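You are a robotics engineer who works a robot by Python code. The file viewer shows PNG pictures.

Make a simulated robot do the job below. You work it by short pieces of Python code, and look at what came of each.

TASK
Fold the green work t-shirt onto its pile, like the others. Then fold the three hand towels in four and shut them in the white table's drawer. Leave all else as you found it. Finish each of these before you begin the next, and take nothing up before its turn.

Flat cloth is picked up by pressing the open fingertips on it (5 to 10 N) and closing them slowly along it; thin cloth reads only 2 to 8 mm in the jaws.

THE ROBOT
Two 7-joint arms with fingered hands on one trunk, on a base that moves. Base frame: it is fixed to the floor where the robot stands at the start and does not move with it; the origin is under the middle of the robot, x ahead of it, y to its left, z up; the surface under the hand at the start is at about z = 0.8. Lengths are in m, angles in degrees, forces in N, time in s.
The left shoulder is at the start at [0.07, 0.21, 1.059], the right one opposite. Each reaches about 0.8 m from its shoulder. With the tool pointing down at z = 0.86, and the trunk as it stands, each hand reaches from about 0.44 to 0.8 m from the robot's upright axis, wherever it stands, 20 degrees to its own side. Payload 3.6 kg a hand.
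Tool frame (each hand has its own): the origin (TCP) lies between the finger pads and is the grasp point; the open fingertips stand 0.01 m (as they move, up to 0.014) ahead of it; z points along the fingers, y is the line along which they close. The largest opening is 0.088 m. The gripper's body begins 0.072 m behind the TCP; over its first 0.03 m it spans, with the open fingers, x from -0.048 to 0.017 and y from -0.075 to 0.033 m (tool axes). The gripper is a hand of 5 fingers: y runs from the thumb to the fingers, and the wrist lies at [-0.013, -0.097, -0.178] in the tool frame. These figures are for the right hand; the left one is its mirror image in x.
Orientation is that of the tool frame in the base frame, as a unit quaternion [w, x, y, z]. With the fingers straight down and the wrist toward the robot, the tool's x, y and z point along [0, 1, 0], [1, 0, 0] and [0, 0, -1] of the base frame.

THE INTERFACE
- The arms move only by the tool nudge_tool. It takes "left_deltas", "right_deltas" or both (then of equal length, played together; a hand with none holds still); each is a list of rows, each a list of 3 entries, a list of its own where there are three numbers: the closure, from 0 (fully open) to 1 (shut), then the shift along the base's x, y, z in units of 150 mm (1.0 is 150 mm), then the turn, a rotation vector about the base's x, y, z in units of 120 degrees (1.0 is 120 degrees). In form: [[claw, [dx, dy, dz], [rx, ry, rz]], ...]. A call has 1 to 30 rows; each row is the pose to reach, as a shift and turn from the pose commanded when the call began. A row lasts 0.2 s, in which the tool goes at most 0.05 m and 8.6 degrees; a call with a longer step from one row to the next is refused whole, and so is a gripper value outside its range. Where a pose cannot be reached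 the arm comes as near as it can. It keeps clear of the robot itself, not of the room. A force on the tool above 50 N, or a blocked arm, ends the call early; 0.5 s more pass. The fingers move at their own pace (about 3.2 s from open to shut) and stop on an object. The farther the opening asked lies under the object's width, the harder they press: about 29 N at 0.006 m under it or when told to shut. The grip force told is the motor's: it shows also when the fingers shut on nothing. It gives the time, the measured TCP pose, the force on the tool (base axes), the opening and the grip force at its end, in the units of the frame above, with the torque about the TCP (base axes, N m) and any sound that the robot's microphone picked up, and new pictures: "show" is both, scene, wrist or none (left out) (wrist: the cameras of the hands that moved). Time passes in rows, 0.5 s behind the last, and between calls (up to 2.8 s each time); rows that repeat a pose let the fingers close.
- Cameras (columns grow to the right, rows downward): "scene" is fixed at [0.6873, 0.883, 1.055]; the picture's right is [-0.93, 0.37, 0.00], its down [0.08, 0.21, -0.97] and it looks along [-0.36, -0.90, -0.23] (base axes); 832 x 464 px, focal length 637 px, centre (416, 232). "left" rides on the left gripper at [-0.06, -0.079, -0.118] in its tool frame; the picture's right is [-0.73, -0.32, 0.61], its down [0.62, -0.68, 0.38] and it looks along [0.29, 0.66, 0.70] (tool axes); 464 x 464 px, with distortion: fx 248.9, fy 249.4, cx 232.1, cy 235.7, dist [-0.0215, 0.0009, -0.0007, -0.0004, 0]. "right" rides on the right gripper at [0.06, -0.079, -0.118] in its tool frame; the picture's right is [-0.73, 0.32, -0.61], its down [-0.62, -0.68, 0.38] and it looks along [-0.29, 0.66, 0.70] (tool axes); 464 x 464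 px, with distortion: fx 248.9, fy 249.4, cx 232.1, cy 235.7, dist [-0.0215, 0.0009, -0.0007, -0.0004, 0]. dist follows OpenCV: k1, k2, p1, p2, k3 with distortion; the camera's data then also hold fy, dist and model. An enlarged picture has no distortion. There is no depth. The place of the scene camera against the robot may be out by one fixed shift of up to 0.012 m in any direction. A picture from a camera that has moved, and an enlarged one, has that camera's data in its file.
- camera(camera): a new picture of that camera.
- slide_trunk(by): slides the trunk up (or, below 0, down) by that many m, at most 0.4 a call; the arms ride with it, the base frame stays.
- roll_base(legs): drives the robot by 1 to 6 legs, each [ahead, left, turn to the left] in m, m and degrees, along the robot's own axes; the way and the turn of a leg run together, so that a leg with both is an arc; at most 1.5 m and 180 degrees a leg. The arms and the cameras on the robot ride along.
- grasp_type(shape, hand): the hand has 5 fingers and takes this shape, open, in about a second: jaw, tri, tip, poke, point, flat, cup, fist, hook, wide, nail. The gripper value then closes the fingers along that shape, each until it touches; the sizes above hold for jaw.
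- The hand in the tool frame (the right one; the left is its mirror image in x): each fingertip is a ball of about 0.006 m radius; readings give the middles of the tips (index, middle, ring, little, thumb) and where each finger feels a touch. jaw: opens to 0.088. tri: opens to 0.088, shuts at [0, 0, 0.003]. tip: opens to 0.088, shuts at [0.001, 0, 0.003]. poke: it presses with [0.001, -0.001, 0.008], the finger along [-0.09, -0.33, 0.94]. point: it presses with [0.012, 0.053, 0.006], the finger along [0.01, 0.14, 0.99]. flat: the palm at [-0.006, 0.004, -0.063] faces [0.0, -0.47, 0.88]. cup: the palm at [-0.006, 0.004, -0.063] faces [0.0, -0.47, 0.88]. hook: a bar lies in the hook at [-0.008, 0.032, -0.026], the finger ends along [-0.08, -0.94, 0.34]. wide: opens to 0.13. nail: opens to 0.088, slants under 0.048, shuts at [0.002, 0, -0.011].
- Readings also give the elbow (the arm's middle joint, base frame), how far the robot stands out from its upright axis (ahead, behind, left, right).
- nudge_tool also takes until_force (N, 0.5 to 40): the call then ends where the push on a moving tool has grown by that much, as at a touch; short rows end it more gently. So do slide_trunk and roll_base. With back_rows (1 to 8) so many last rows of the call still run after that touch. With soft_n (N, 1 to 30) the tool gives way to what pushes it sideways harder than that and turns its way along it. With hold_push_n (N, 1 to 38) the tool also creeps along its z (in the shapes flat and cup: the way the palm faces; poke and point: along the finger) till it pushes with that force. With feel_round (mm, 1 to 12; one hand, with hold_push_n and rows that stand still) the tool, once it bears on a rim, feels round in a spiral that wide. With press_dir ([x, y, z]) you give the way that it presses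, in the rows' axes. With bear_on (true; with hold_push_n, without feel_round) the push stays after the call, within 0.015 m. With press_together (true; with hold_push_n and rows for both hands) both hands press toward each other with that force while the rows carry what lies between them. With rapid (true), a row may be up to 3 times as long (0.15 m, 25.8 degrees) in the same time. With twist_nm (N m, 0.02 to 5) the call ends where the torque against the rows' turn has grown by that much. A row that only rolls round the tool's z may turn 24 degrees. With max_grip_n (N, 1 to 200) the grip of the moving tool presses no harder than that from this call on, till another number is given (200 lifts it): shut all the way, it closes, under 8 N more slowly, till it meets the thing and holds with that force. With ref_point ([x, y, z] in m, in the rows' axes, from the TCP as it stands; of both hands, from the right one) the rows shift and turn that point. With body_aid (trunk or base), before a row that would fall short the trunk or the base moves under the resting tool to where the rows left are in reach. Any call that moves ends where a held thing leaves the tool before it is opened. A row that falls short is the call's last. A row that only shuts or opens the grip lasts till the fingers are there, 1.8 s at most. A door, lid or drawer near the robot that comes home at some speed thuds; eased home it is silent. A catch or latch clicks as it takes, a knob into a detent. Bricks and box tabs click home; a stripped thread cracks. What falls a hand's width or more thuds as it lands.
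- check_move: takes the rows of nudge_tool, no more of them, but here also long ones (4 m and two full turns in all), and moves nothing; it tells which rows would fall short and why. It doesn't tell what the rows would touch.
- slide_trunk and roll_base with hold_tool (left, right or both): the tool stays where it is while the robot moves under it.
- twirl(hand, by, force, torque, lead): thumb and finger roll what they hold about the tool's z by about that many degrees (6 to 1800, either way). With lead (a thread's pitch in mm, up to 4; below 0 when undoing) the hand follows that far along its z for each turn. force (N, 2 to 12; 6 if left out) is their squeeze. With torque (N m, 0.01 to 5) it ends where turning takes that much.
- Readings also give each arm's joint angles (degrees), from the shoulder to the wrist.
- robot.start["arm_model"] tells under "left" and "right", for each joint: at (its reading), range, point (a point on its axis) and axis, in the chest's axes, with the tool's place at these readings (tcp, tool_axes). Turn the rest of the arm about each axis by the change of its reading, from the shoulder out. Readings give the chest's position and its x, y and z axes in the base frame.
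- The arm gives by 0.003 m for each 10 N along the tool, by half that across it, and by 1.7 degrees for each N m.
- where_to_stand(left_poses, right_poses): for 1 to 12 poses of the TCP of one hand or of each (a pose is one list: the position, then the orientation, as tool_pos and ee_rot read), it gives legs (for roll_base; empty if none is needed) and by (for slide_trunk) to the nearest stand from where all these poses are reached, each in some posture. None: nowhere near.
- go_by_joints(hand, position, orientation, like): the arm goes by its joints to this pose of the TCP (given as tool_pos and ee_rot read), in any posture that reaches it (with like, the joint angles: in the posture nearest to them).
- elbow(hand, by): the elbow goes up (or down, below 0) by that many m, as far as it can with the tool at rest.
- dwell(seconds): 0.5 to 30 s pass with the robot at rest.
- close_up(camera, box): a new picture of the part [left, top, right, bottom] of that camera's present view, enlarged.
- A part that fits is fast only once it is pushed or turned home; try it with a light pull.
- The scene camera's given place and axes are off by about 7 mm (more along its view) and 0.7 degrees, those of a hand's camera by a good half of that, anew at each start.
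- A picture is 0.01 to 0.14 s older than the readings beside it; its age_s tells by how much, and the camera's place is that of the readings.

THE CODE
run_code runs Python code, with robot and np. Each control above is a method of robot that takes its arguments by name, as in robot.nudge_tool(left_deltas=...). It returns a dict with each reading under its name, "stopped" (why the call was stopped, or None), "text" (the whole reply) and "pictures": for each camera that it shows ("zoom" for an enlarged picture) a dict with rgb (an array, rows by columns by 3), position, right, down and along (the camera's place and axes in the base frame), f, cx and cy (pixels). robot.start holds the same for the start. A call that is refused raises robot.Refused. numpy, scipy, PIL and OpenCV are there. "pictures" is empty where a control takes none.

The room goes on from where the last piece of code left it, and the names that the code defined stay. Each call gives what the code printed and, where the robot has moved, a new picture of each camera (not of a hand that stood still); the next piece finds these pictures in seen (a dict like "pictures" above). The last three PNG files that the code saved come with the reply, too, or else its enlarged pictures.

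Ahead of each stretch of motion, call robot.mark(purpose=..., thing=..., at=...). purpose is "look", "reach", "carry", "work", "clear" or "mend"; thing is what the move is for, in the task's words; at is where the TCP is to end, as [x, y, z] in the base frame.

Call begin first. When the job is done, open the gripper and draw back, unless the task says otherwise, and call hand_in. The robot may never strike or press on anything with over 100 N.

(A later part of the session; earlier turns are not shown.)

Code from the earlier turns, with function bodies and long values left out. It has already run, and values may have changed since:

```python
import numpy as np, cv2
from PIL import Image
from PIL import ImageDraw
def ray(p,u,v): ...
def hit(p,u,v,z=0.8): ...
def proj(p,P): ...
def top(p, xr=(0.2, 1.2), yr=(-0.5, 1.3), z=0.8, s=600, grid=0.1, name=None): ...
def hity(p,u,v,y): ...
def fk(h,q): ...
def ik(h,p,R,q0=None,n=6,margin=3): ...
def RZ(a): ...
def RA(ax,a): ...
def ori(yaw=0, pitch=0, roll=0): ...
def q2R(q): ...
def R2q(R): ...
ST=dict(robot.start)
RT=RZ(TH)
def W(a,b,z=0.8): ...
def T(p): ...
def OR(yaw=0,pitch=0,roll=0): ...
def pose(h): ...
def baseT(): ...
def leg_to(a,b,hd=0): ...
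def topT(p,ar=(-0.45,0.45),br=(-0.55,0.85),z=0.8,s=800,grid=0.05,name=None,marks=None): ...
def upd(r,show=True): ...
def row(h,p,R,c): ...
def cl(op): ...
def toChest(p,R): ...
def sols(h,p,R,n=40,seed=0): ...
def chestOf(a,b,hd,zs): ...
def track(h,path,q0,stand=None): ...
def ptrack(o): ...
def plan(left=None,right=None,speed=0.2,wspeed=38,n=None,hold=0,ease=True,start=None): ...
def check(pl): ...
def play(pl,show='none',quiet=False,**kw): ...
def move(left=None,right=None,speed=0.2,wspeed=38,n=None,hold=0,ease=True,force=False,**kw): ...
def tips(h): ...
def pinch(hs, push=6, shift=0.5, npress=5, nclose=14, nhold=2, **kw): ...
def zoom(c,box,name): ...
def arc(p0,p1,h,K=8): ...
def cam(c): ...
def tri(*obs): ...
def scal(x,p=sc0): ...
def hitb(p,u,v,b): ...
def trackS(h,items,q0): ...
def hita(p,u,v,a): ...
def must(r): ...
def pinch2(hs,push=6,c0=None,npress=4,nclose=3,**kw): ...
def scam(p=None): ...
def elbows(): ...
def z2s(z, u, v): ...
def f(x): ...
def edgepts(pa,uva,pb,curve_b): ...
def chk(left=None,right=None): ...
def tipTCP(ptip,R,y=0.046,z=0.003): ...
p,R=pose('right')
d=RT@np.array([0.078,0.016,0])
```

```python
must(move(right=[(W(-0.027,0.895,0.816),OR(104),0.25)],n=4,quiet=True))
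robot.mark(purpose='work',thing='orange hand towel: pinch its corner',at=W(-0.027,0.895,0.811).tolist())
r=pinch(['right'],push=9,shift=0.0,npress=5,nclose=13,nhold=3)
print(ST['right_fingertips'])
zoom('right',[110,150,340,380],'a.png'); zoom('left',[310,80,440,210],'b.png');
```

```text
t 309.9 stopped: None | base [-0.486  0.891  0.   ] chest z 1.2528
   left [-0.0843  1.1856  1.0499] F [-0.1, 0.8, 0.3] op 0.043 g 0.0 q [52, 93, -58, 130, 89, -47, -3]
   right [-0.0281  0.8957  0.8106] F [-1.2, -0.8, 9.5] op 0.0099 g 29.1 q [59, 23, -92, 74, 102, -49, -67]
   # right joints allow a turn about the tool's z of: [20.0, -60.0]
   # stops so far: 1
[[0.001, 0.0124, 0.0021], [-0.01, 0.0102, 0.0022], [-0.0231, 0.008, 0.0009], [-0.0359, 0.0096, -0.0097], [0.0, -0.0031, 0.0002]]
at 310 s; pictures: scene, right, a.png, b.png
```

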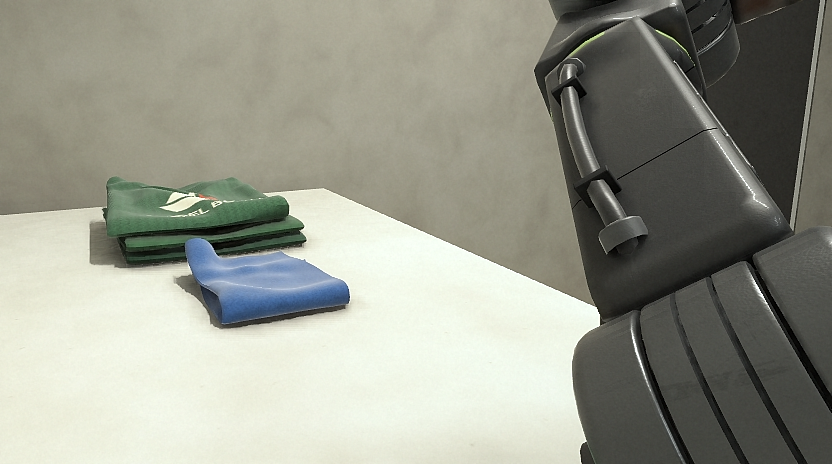

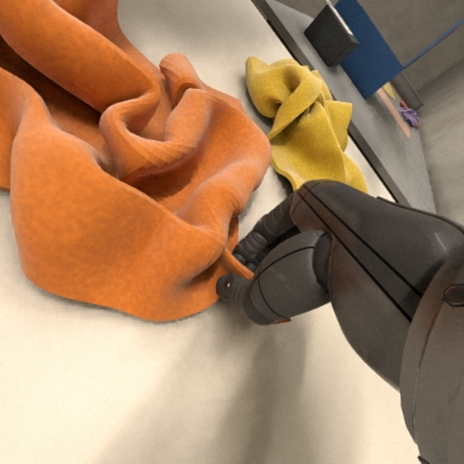

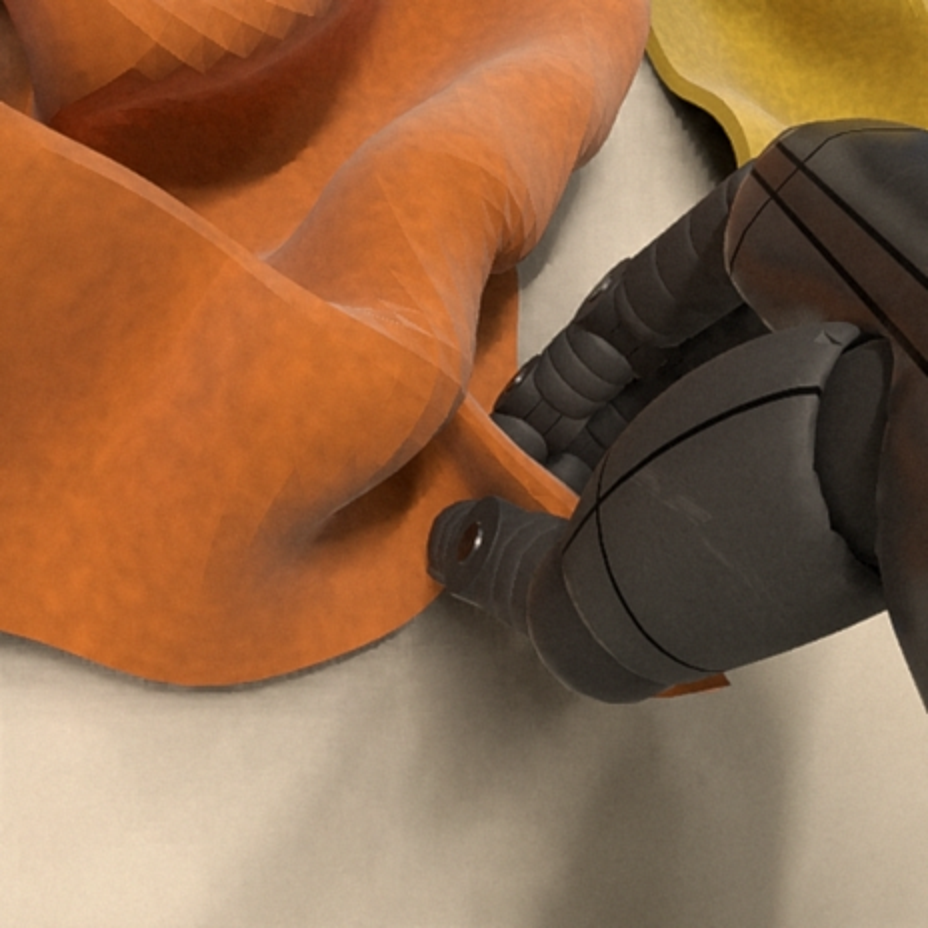

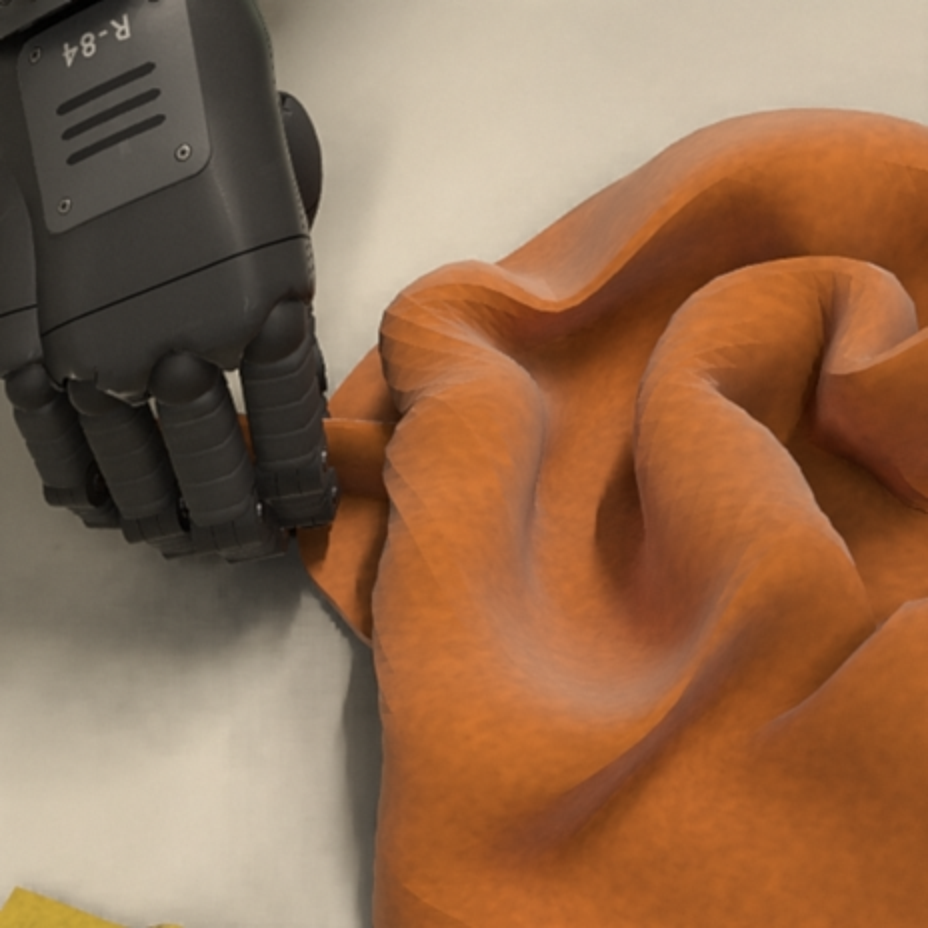

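```python
robot.mark(purpose='carry',thing='orange hand towel: lift it by a corner to let it hang out',at=W(-0.12,0.42,1.36).tolist())
pl=plan(right=[(W(-0.035,0.893,0.87),OR(105,0,-5),1),(W(-0.04,0.85,1.03),OR(118,0,-30),1),(W(-0.02,0.80,1.22),OR(135,0,-60),1)],speed=0.17)
ptrack(track('right',[(p,R) for p,R,c in pl['right'][::4]+pl['right'][-1:]],ST['right_joint angles']))
assert check(pl); must(play(pl)); print(elbows())
must(upd(robot.slide_trunk(by=0.14),False))
must(upd(robot.roll_base(legs=[leg_to(-0.594,0.50)])))
```

```text
[ 58  24 -89  77  98 -50 -64] margin 31 err 0.0 0.0
     [ 67  38 -86 104  91 -48 -58] margin 33 err 0.0 0.0
     [ 73  53 -77 120 100 -48 -74] margin 24 err 0.0 0.0
     [  68   59  -54  118  121  -55 -102] margin 26 err 0.0 0.0
     [  67   58  -48  115  125  -58 -107] margin 23 err 0.0 0.0
t 313.4 stopped: None | base [-0.486  0.891  0.   ] chest z 1.2522
   left [-0.0837  1.1849  1.0499] F [0.3, 0.3, 0.2] op 0.043 g 0.2 q [52, 93, -58, 130, 89, -47, -3]
   right [-0.0198  0.7983  1.2168] F [0.0, 1.3, -1.8] op 0.006 g 28.8 q [76, 62, -60, 116, 131, -53, -112]
   # right joints allow a turn about the tool's z of: [100.0, -160.0]
   # stops so far: 1
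{'left': [-0.4, 1.41, 1.26], 'right': [-0.25, 0.42, 1.23]}
t 319.5 stopped: None | base [-0.593  0.509 -0.3  ] chest z 1.393
   left [-0.194   0.7949  1.1902] F [0.0, 1.1, 0.1] op 0.043 g 0.1 q [54, 93, -60, 130, 89, -47, -3]
   right [-0.1306  0.4085  1.3566] F [0.3, 1.4, -1.5] op 0.0054 g 29.0 q [76, 62, -61, 116, 131, -53, -112]
   # stops so far: 1
at 320 s; pictures: scene, right, left
```

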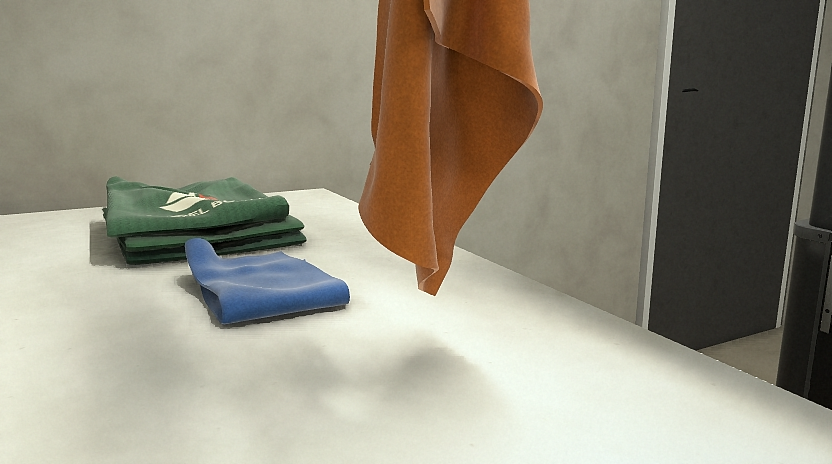

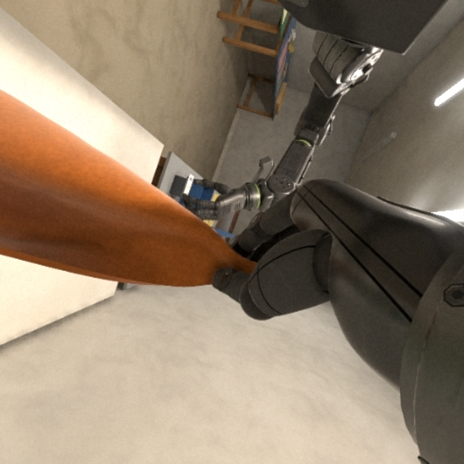

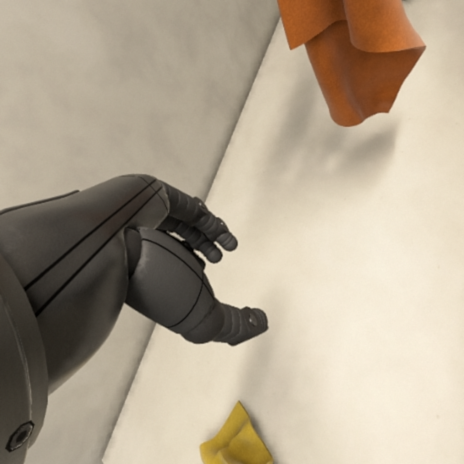

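```python
zs_=scam(zoom('scene',[270,0,640,320],'a.png')); zl=zoom('left',[270,0,440,170],'b.png'); zs2=scam(zoom('scene',[340,200,520,300],'c.png'))
```

```text
at 325 s; pictures: a.png, b.png, c.png
```

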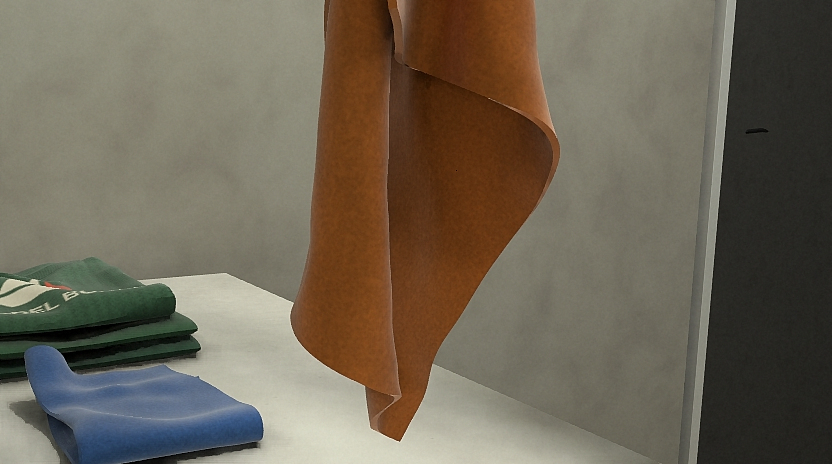

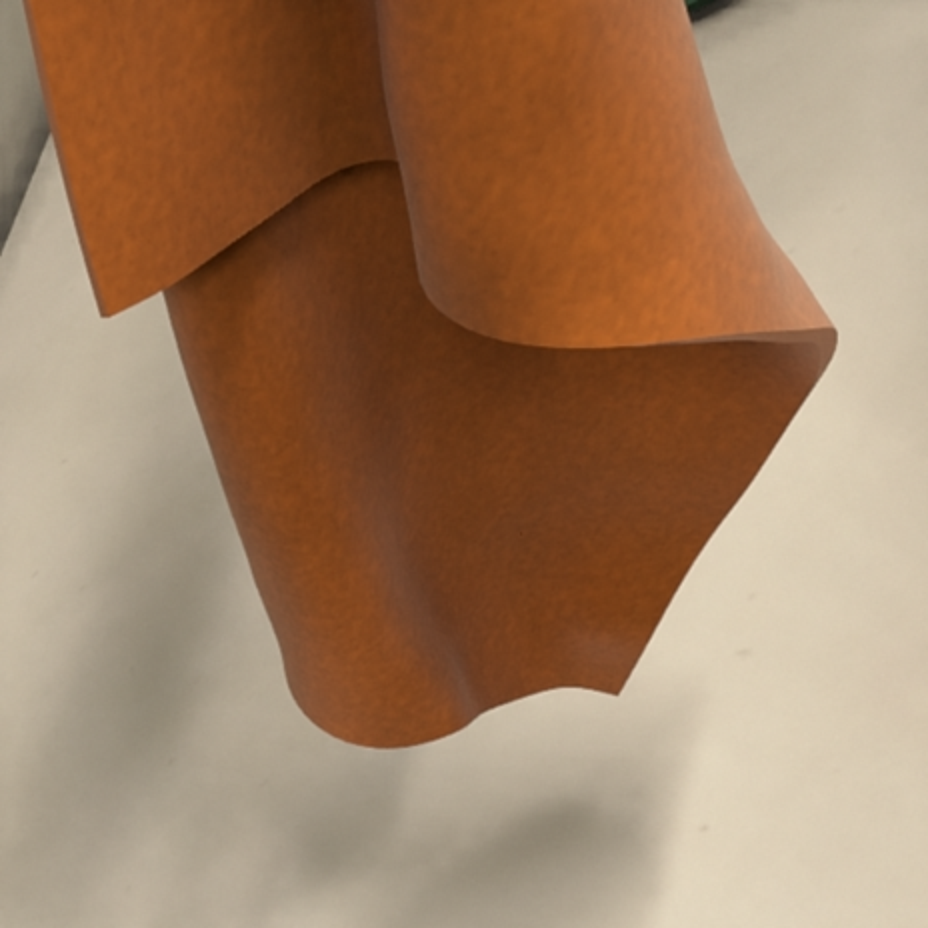

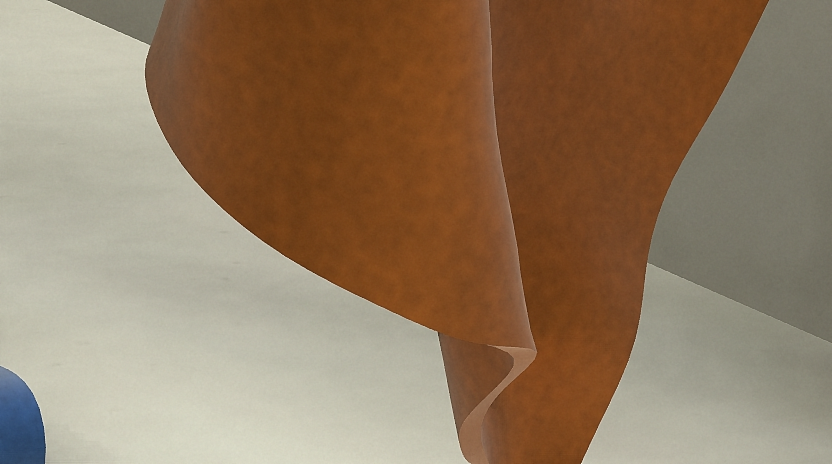

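```python
print('low',tri((zl,619/2,695/2),(zs_,401,441)),'short',tri((zl,103/2,317/2),(zs_,397,62)))
robot.mark(purpose='reach',thing='orange hand towel, its second corner',at=W(-0.13,0.47,0.97).tolist())
pl=plan(left=[(W(-0.2,0.76,1.13),OR(-25,0,-25),0.45),(W(-0.21,0.69,1.05),OR(0,0,-55),0.4),(W(-0.21,0.61,0.98),OR(28,0,-88),0.4)],
        right=[(W(-0.11,0.41,1.34),OR(75,12,-28),1),(W(-0.08,0.41,1.34),OR(15,32,-5),1),(W(-0.07,0.40,1.34),OR(-35,45,0),1)],speed=0.2)
ptrack(track('right',[(p,R) for p,R,c in pl['right'][::5]+pl['right'][-1:]],ST['right_joint angles']))
if check(pl):
    must(play(pl)); print(elbows())
```

```text
low (array([-0.147 ,  0.3871,  0.8531]), [2.1, 2.4]) short (array([-0.0869,  0.4714,  1.1014]), [25.9, 28.1])
     [  68   59  -50  117  124  -56 -105] margin 25 err 0.0 0.0
     [ 74  61 -58 125  98 -46 -55] margin 19 err 0.0 0.0
     [ 90  58 -73 127  74 -52  -1] margin 17 err 0.0 0.0
     [101  55 -90 133  41 -59  56] margin 11 err 0.0 0.0
     [ 140   25 -134  133   37  -74  122] margin 7 err 0.0 0.0
     [ 151  -13 -146  120   72  -77  150] margin 1 err 0.0 0.1
     [ 151  -15 -146  119   75  -78  150] margin 1 err 0.0 0.1
t 332.8 stopped: None | base [-0.593  0.509 -0.3  ] chest z 1.3931
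   left [-0.2097  0.6109  0.9799] F [-2.7, 1.2, 0.9] op 0.0536 g 0.1 q [-28, 5, -4, 96, 137, -27, -50]
   right [-0.0696  0.4022  1.3401] F [-1.5, -0.5, -0.4] op 0.0048 g 29.1 q [149, -12, -145, 119, 73, -81, 149]
   # left joints allow a turn about the tool's z of: [70.0, -200.0]
   # right joints allow a turn about the tool's z of: [10.0, -100.0]
   # stops so far: 1
{'left': [-0.64, 0.74, 1.11], 'right': [-0.35, 0.38, 1.63]}
at 333 s; pictures: scene, right, left
```

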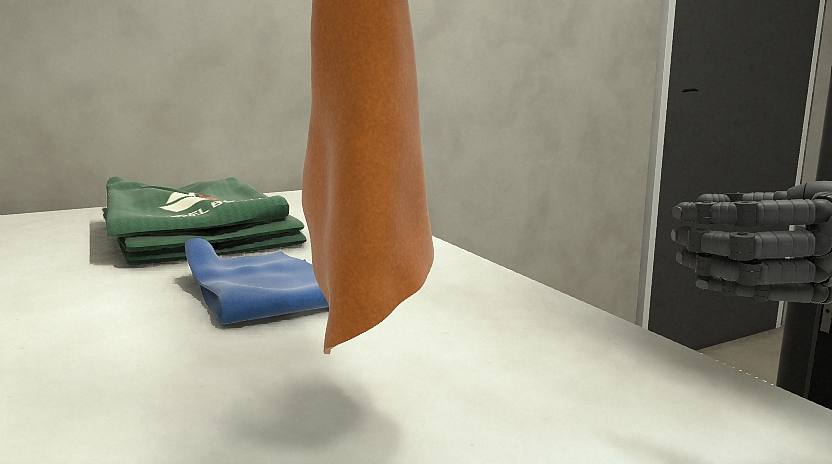

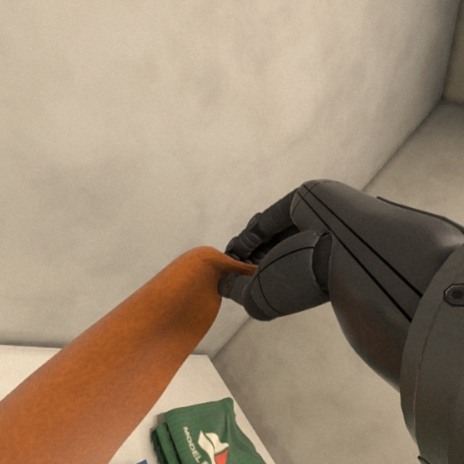

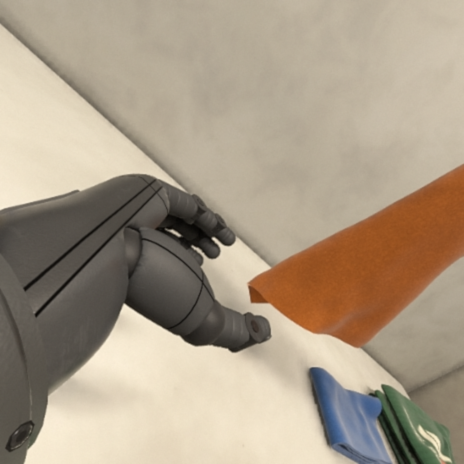

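```python
zs_=scam(zoom('scene',[200,0,600,380],'a.png')); zl=zoom('left',[235,160,464,389],'b.png'); zr=zoom('right',[0,204,260,464],'c.png')
```

```text
at 338 s; pictures: a.png, b.png, c.png
```

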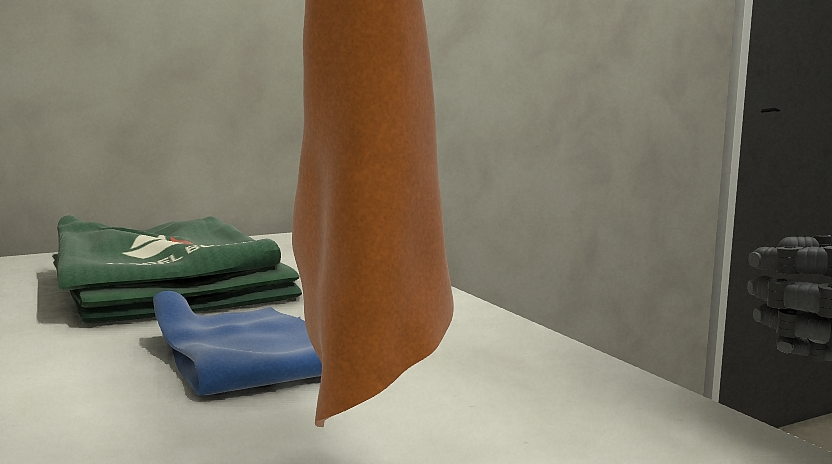

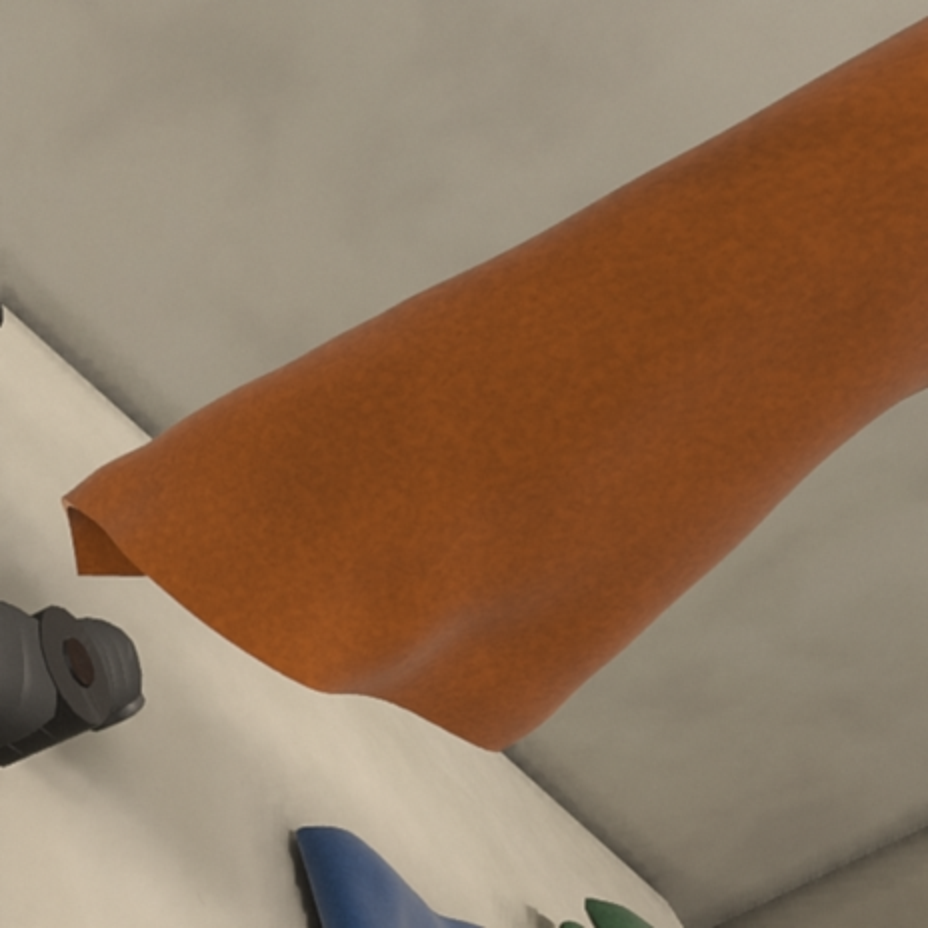

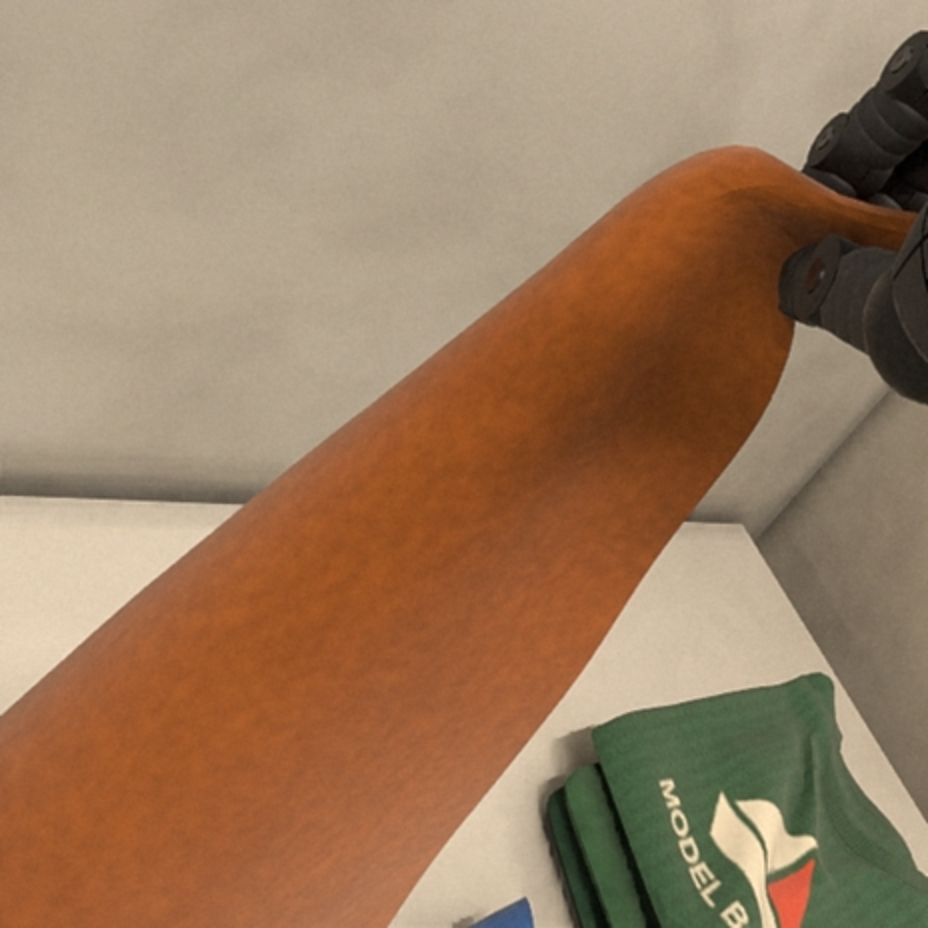

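```python
robot.mark(purpose='mend',thing='orange hand towel: turn its corners back toward the left hand',at=W(-0.11,0.40,1.39).tolist())
pl=plan(right=[(W(-0.08,0.40,1.35),OR(15,32,-5),1),(W(-0.10,0.40,1.37),OR(75,12,-25),1),(W(-0.11,0.40,1.39),OR(135,0,-55),1)],speed=0.2)
assert check(pl); must(play(pl)); print(elbows())
```

```text
t 345.2 stopped: None | base [-0.593  0.509 -0.3  ] chest z 1.3932
   left [-0.2093  0.6092  0.9803] F [-2.4, 1.4, 0.8] op 0.0536 g 0.1 q [-28, 5, -4, 96, 137, -27, -50]
   right [-0.1102  0.3995  1.3896] F [0.4, 1.3, -1.8] op 0.0044 g 29.0 q [107, 60, -91, 107, 147, -54, -119]
   # right joints allow a turn about the tool's z of: [110.0, -120.0]
   # stops so far: 1
{'left': [-0.64, 0.74, 1.11], 'right': [-0.36, 0.04, 1.44]}
at 346 s; pictures: scene, right
```

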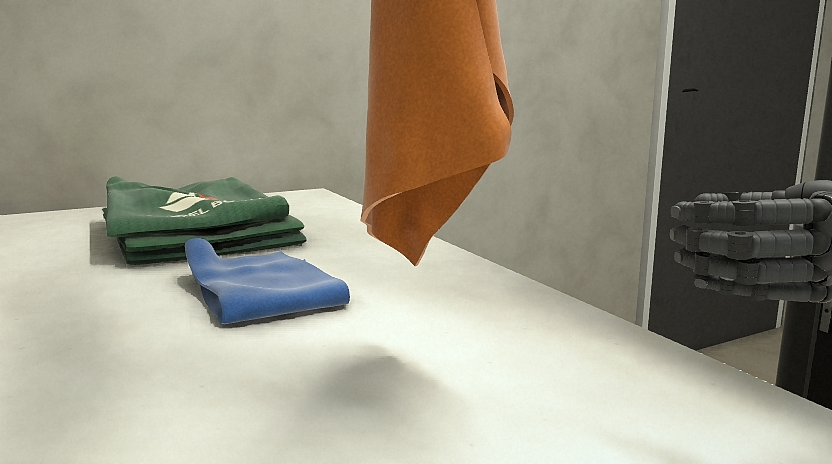

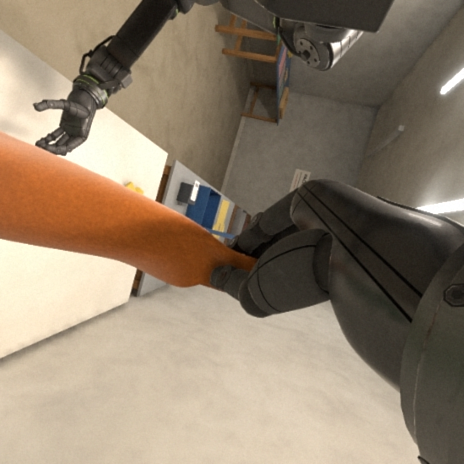

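```python
zs_=scam(zoom('scene',[200,0,640,330],'a.png')); zl=zoom('left',[220,120,464,364],'b.png')
```

```text
at 348 s; pictures: a.png, b.png
```

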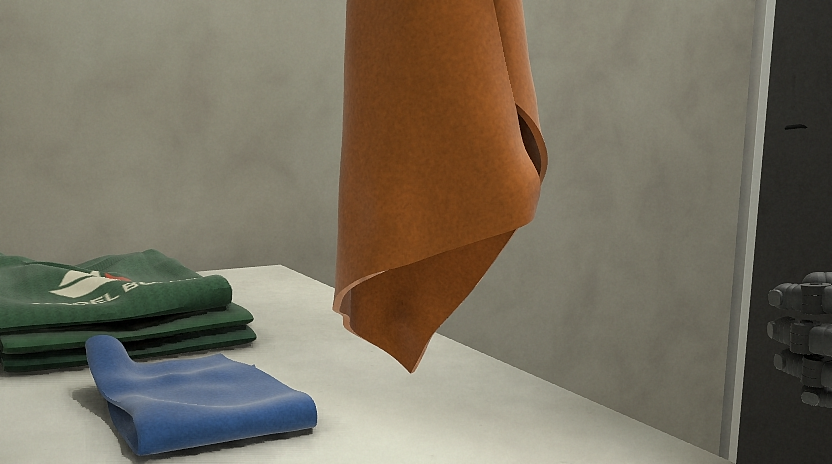

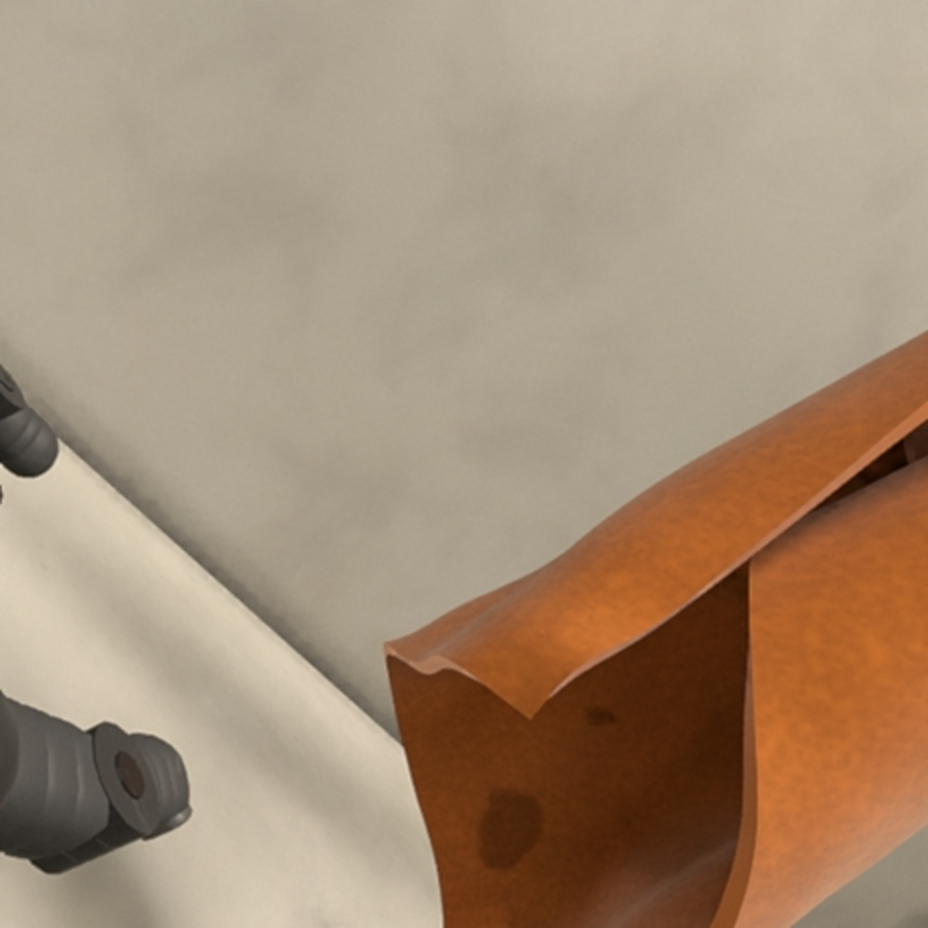

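```python
print(pose('left'), pose('right'), baseT())
```

```text
(array([0.3742, 0.579 , 0.9803]), array([[-0.02272766,  0.82646524,  0.56252881],
       [ 0.02961225,  0.56298378, -0.82593727],
       [-0.99930304, -0.00211388, -0.0372688 ]])) (array([0.4946, 0.3808, 1.3896]), array([[-0.36534922, -0.77614576,  0.51392384],
       [-0.44586884,  0.63054657,  0.63530466],
       [-0.81714193,  0.00296543, -0.5764289 ]])) (np.float64(-0.5929779416877515), np.float64(0.5086696183887509), -0.2999999999999998)
at 348 s; pictures: none, as the robot has not moved
```

```python
pl_=cam('left'); Image.fromarray(pl_['rgb']).resize((928,928),Image.BICUBIC).save('l.png')
zl=zoom('left',[220,120,464,364],'zl.png')
zs=zoom('scene',[200,0,640,330],'zs.png'); zs_=scam(zs)
print(zl['rgb'].shape, zs['rgb'].shape)
```

```text
(464, 464, 3) (464, 832, 3)
at 348 s; pictures: l.png, zl.png, zs.png
```

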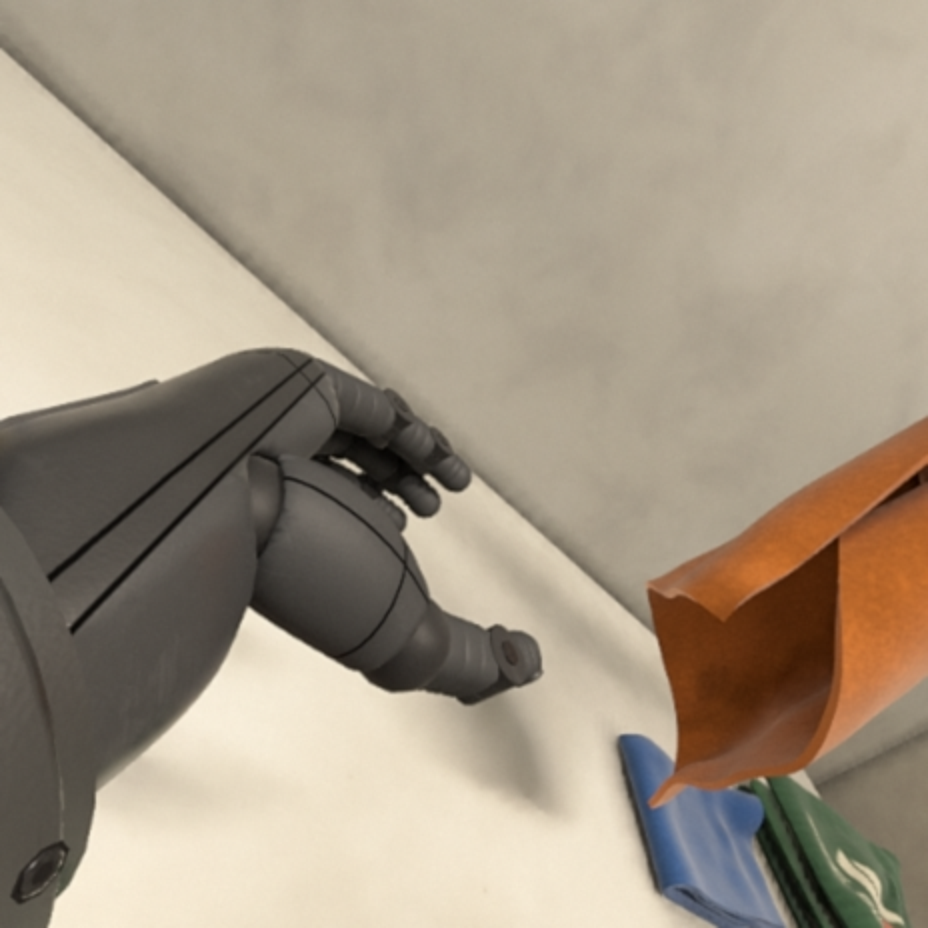

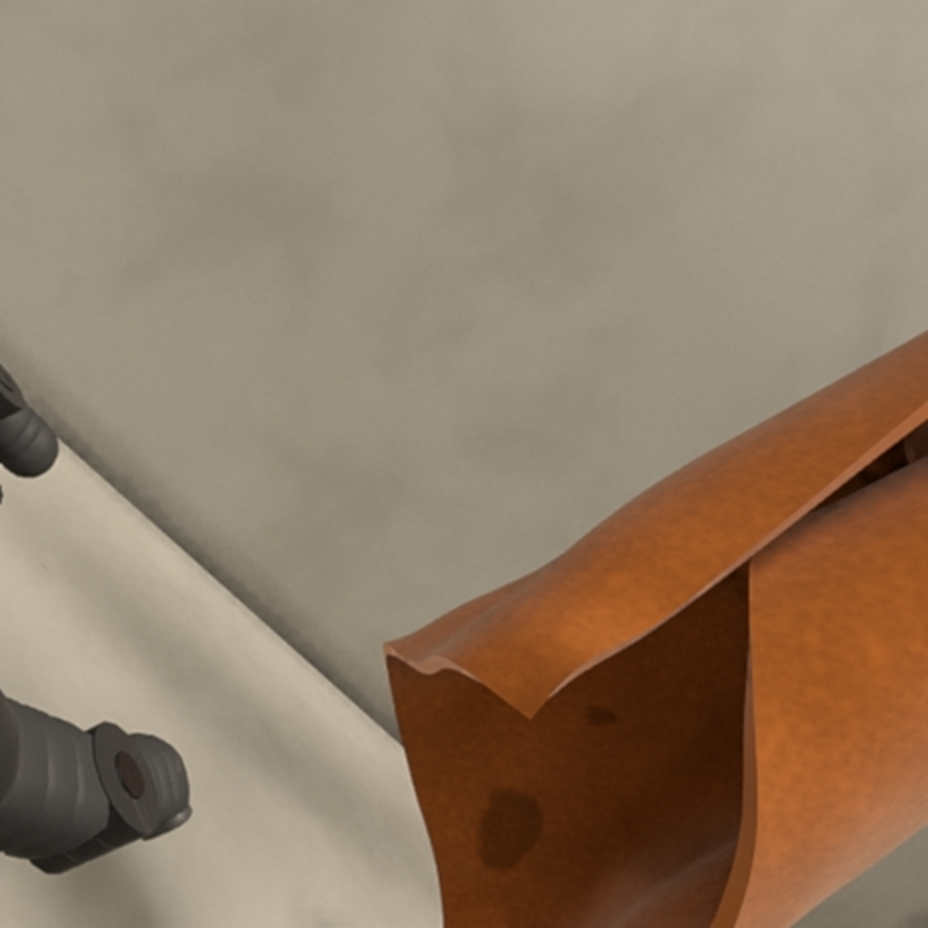

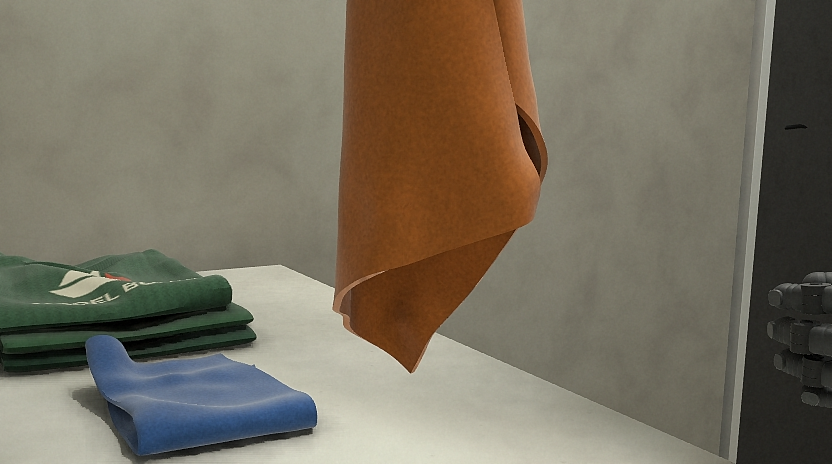

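```python
z2=zoom('scene',[400,40,540,200],'zs2.png'); z2_=scam(z2)
print('B',tri((zl,530/2,718/2),(zs_,533,222)))
print('D',tri((pl_,652/2,806/2),(zs_,412,373)))
print('kink',tri((zl,387/2,648/2),(zs_,335,305)))
print(T(pl_['position']))
```

```text
B (array([-0.1495,  0.4723,  1.0074]), [8.0, 7.0])
D (array([-0.1343,  0.3511,  0.8873]), [1.2, 2.4])
kink (array([-0.046 ,  0.4273,  0.9658]), [9.9, 13.2])
[-0.33310297  0.67370939  1.0441    ]
at 348 s; pictures: zs2.png
```

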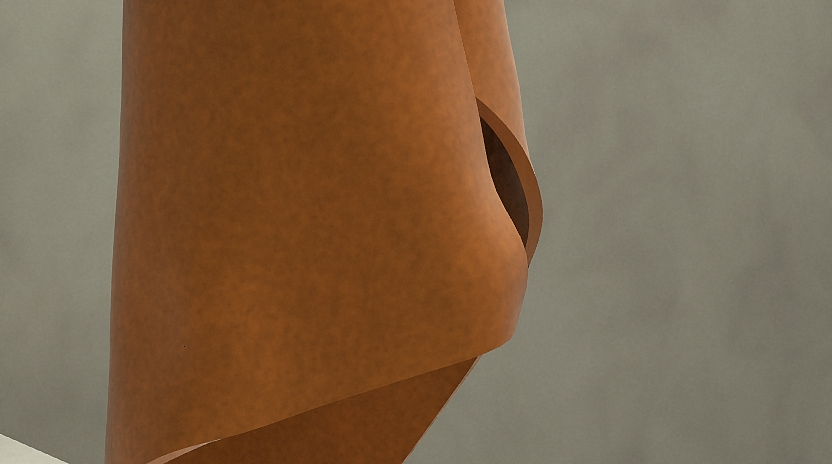

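```python
def epi(pa,u,v,pb,name,dr=(0.15,0.5),scale=1):
    d=ray(pa,u,v); o=np.array(pa['position'])
    I=Image.fromarray(pb['rgb']).resize((pb['rgb'].shape[1]*scale,pb['rgb'].shape[0]*scale),Image.BICUBIC); dd=ImageDraw.Draw(I)
    for t in np.arange(dr[0],dr[1],0.01):
        X=o+t*d; uv=proj(pb,X)*scale
        if 0<uv[0]<I.size[0] and 0<uv[1]<I.size[1]:
            dd.ellipse([uv[0]-2,uv[1]-2,uv[0]+2,uv[1]+2],outline=(0,255,255)); dd.text((uv[0]+4,uv[1]),f'{t:.2f}',fill=(0,255,0))
            print(round(t,2),T(X).round(3),uv.round())
    I.save(name)
epi(zl,265,359,z2_,'e.png')
zl2=zoom('left',[310,250,400,340],'zl2.png')
pr_=cam('right'); Image.fromarray(pr_['rgb']).resize((928,928),Image.BICUBIC).save('r.png')
```

```text
0.2 [-0.2    0.527  1.02 ] [796. 286.]
0.21 [-0.193  0.519  1.019] [756. 290.]
0.22 [-0.186  0.512  1.018] [716. 294.]
0.23 [-0.179  0.505  1.017] [678. 297.]
0.24 [-0.173  0.497  1.015] [639. 301.]
0.25 [-0.166  0.49   1.014] [602. 304.]
0.26 [-0.159  0.483  1.013] [565. 308.]
0.27 [-0.153  0.475  1.012] [528. 311.]
0.28 [-0.146  0.468  1.011] [492. 315.]
0.29 [-0.139  0.461  1.009] [457. 318.]
0.3 [-0.133  0.453  1.008] [422. 321.]
0.31 [-0.126  0.446  1.007] [387. 324.]
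0.32 [-0.119  0.439  1.006] [353. 328.]
0.33 [-0.113  0.431  1.005] [320. 331.]
0.34 [-0.106  0.424  1.004] [287. 334.]
0.35 [-0.099  0.417  1.002] [254. 337.]
0.36 [-0.093  0.409  1.001] [222. 340.]
0.37 [-0.086  0.402  1.   ] [190. 343.]
0.38 [-0.079  0.395  0.999] [159. 346.]
0.39 [-0.073  0.387  0.998] [128. 348.]
0.4 [-0.066  0.38   0.996] [ 98. 351.]
0.41 [-0.059  0.373  0.995] [ 68. 354.]
0.42 [-0.053  0.365  0.994] [ 38. 357.]
0.43 [-0.046  0.358  0.993] [  9. 359.]
at 348 s; pictures: e.png, zl2.png, r.png
```

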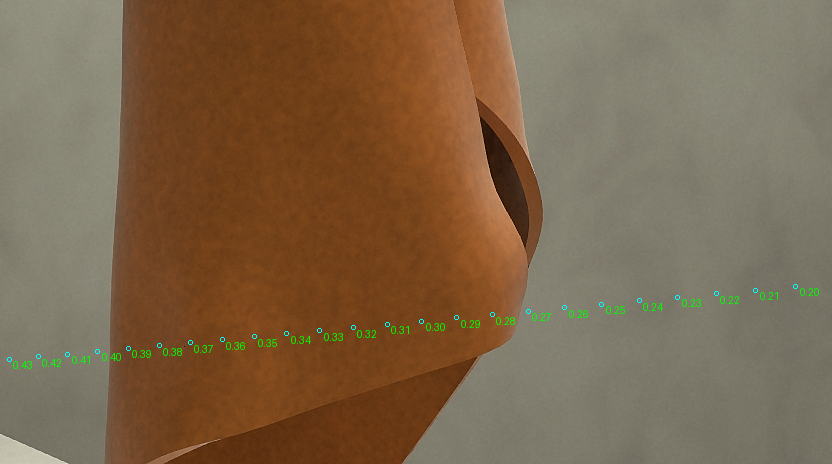

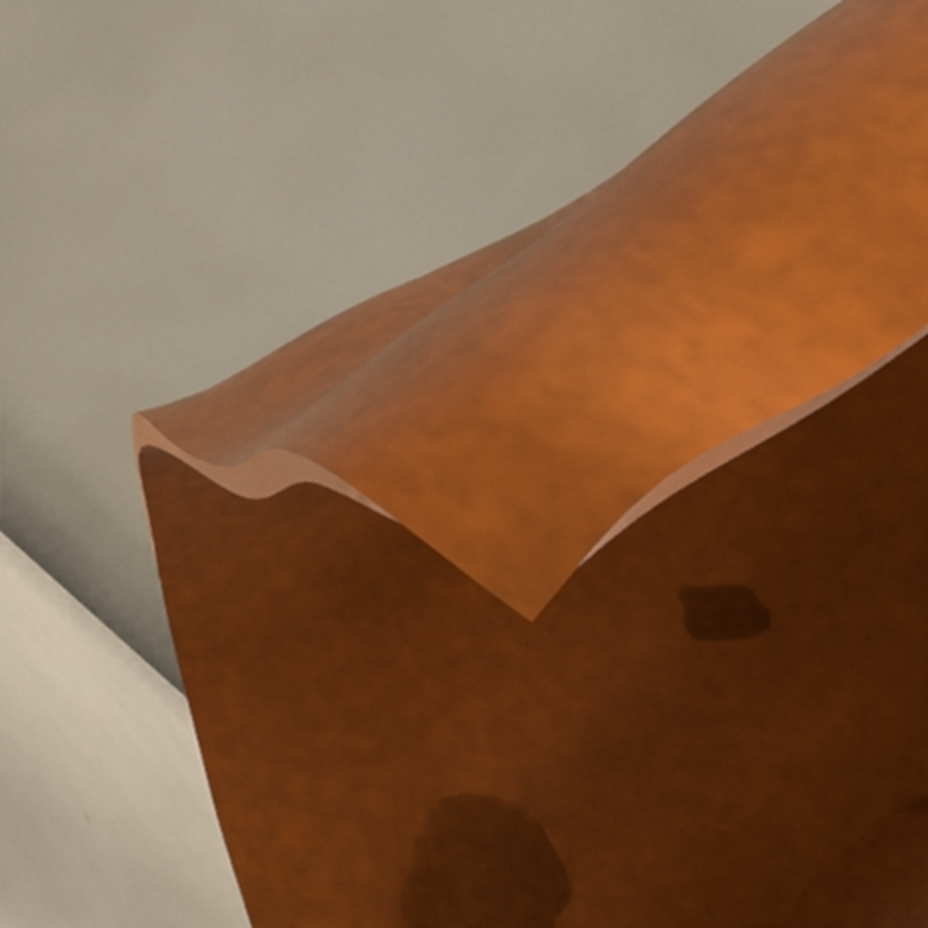

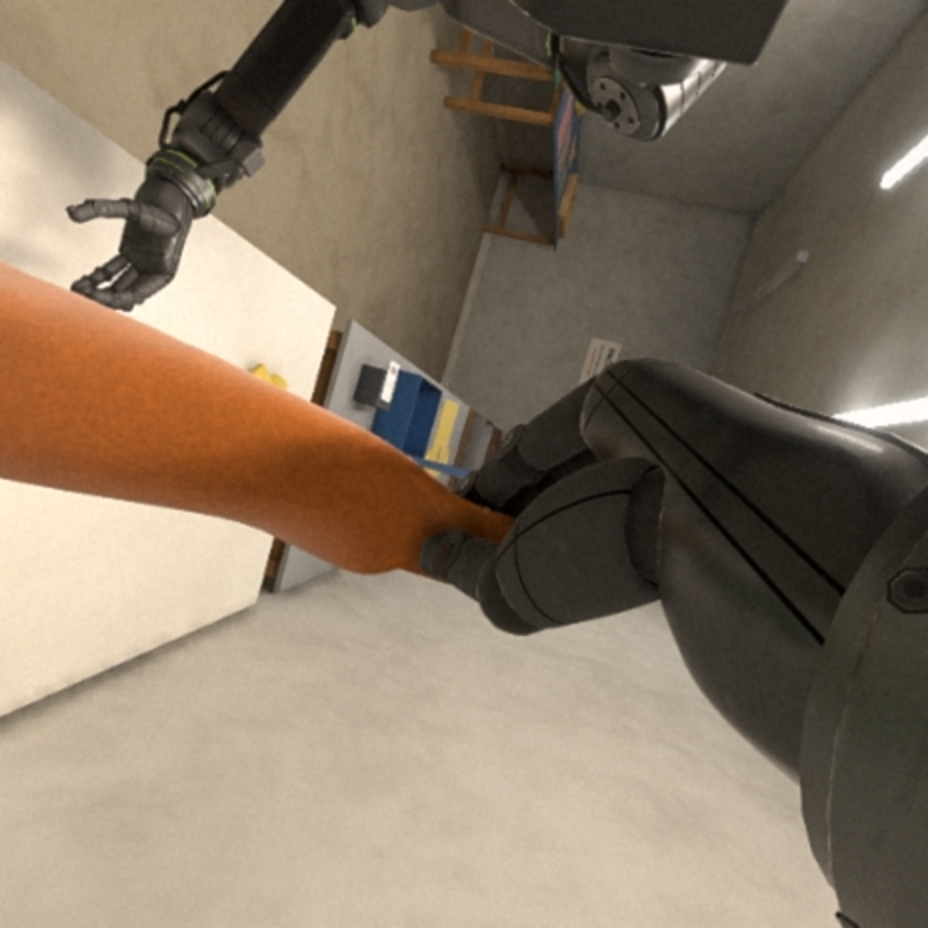

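```python
curve=[(110,480),(150,460),(220,438),(350,392),(480,355),(508,343),(515,325),(500,312)]
for r in edgepts(zl2,[(u/2,v/2) for u,v in [(532,620),(490,588),(450,558),(400,520),(350,482),(300,455),(270,450),(225,467)]],z2_,curve): print(r)
# the other edge (C..D)
cv=[(516,104),(535,125),(547,160),(541,182),(515,232),(470,292),(436,330),(412,373)]
for r in edgepts(pl_,[(u/2,v/2) for u,v in [(838,545),(838,620),(838,690),(828,735),(810,765),(760,775),(700,788)]],zs_,cv): print('C-D',r)
```

```text
(array([-0.1481,  0.4698,  1.011 ]), [0.0, 0.1])
(array([-0.1467,  0.4745,  1.0101]), [0.2, 0.1])
(array([-0.1456,  0.479 ,  1.0092]), [0.1, 0.2])
(array([-0.1424,  0.483 ,  1.0079]), [0.1, 0.1])
(array([-0.1389,  0.4867,  1.0064]), [0.1, 0.2])
(array([-0.1322,  0.4866,  1.0035]), [0.1, 0.1])
(array([-0.1218,  0.4797,  0.9996]), [0.1, 0.2])
(array([-0.0981,  0.4594,  0.9894]), [0.0, 0.1])
C-D (array([-0.1419,  0.4653,  1.0699]), [2.3, 3.6])
C-D (array([-0.1652,  0.4541,  1.05  ]), [0.2, 0.3])
C-D (array([-0.1813,  0.4385,  1.0308]), [0.0, 0.1])
C-D (array([-0.186 ,  0.4226,  1.0147]), [0.2, 0.4])
C-D (array([-0.1864,  0.4099,  0.9993]), [0.0, 0.1])
C-D (array([-0.1748,  0.3997,  0.9742]), [0.1, 0.1])
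C-D (array([-0.1535,  0.3768,  0.9338]), [0.1, 0.2])
at 348 s; pictures: none, as the robot has not moved
```

```python
cv=[(515,325),(526,285),(527,252),(515,222),(495,190),(486,150),(478,100),(466,50),(455,0)]
for r in edgepts(zl2,[(u/2,v/2) for u,v in [(580,565),(620,520),(660,485),(730,445),(800,412),(860,375),(928,325)]],z2_,cv): print(r)
print(tips('left'))
for yaw in (45,52,60):
    print(yaw,chk(left=[(W(-0.165,0.515,1.028),OR(yaw,0,-88)),(W(-0.125,0.476,1.028),OR(yaw,0,-88))]))
```

```text
(array([-0.1512,  0.4759,  1.0183]), [0.2, 0.1])
(array([-0.1505,  0.4772,  1.0237]), [0.4, 0.2])
(array([-0.1501,  0.4777,  1.0283]), [0.0, 0.1])
(array([-0.1482,  0.4753,  1.0351]), [0.1, 0.2])
(array([-0.1458,  0.4716,  1.0415]), [0.4, 0.2])
(array([-0.144 ,  0.4697,  1.0475]), [0.1, 0.2])
(array([-0.1425,  0.4688,  1.0547]), [0.3, 0.3])
[[-0.17901952  0.62097064  0.98458718]
 [-0.17949829  0.62264595  0.97114046]
 [-0.18089127  0.62517856  0.95803911]
 [-0.18445788  0.63555218  0.94412914]
 [-0.23696882  0.59125973  0.98016899]]
45 ["left hand would fall short: row 1, 2 (row 1: the arm would meet the robot's body; short by 0.038 m and 6.0 degrees; another posture of the arm reaches the last pose; with body_aid the robot looks for a place from which the rows are in reach)"]
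52 ["left hand would fall short: row 1, 2 (row 1: the arm would meet the robot's body; short by 0.057 m and 12.0 degrees; another posture of the arm reaches the last pose; with body_aid the robot looks for a place from which the rows are in reach)"]
60 ["left hand would fall short: row 1, 2 (row 1: the arm would meet the robot's body; short by 0.072 m and 20.0 degrees; another posture of the arm reaches the last pose; with body_aid the robot looks for a place from which the rows are in reach)"]
at 348 s; pictures: scene
```

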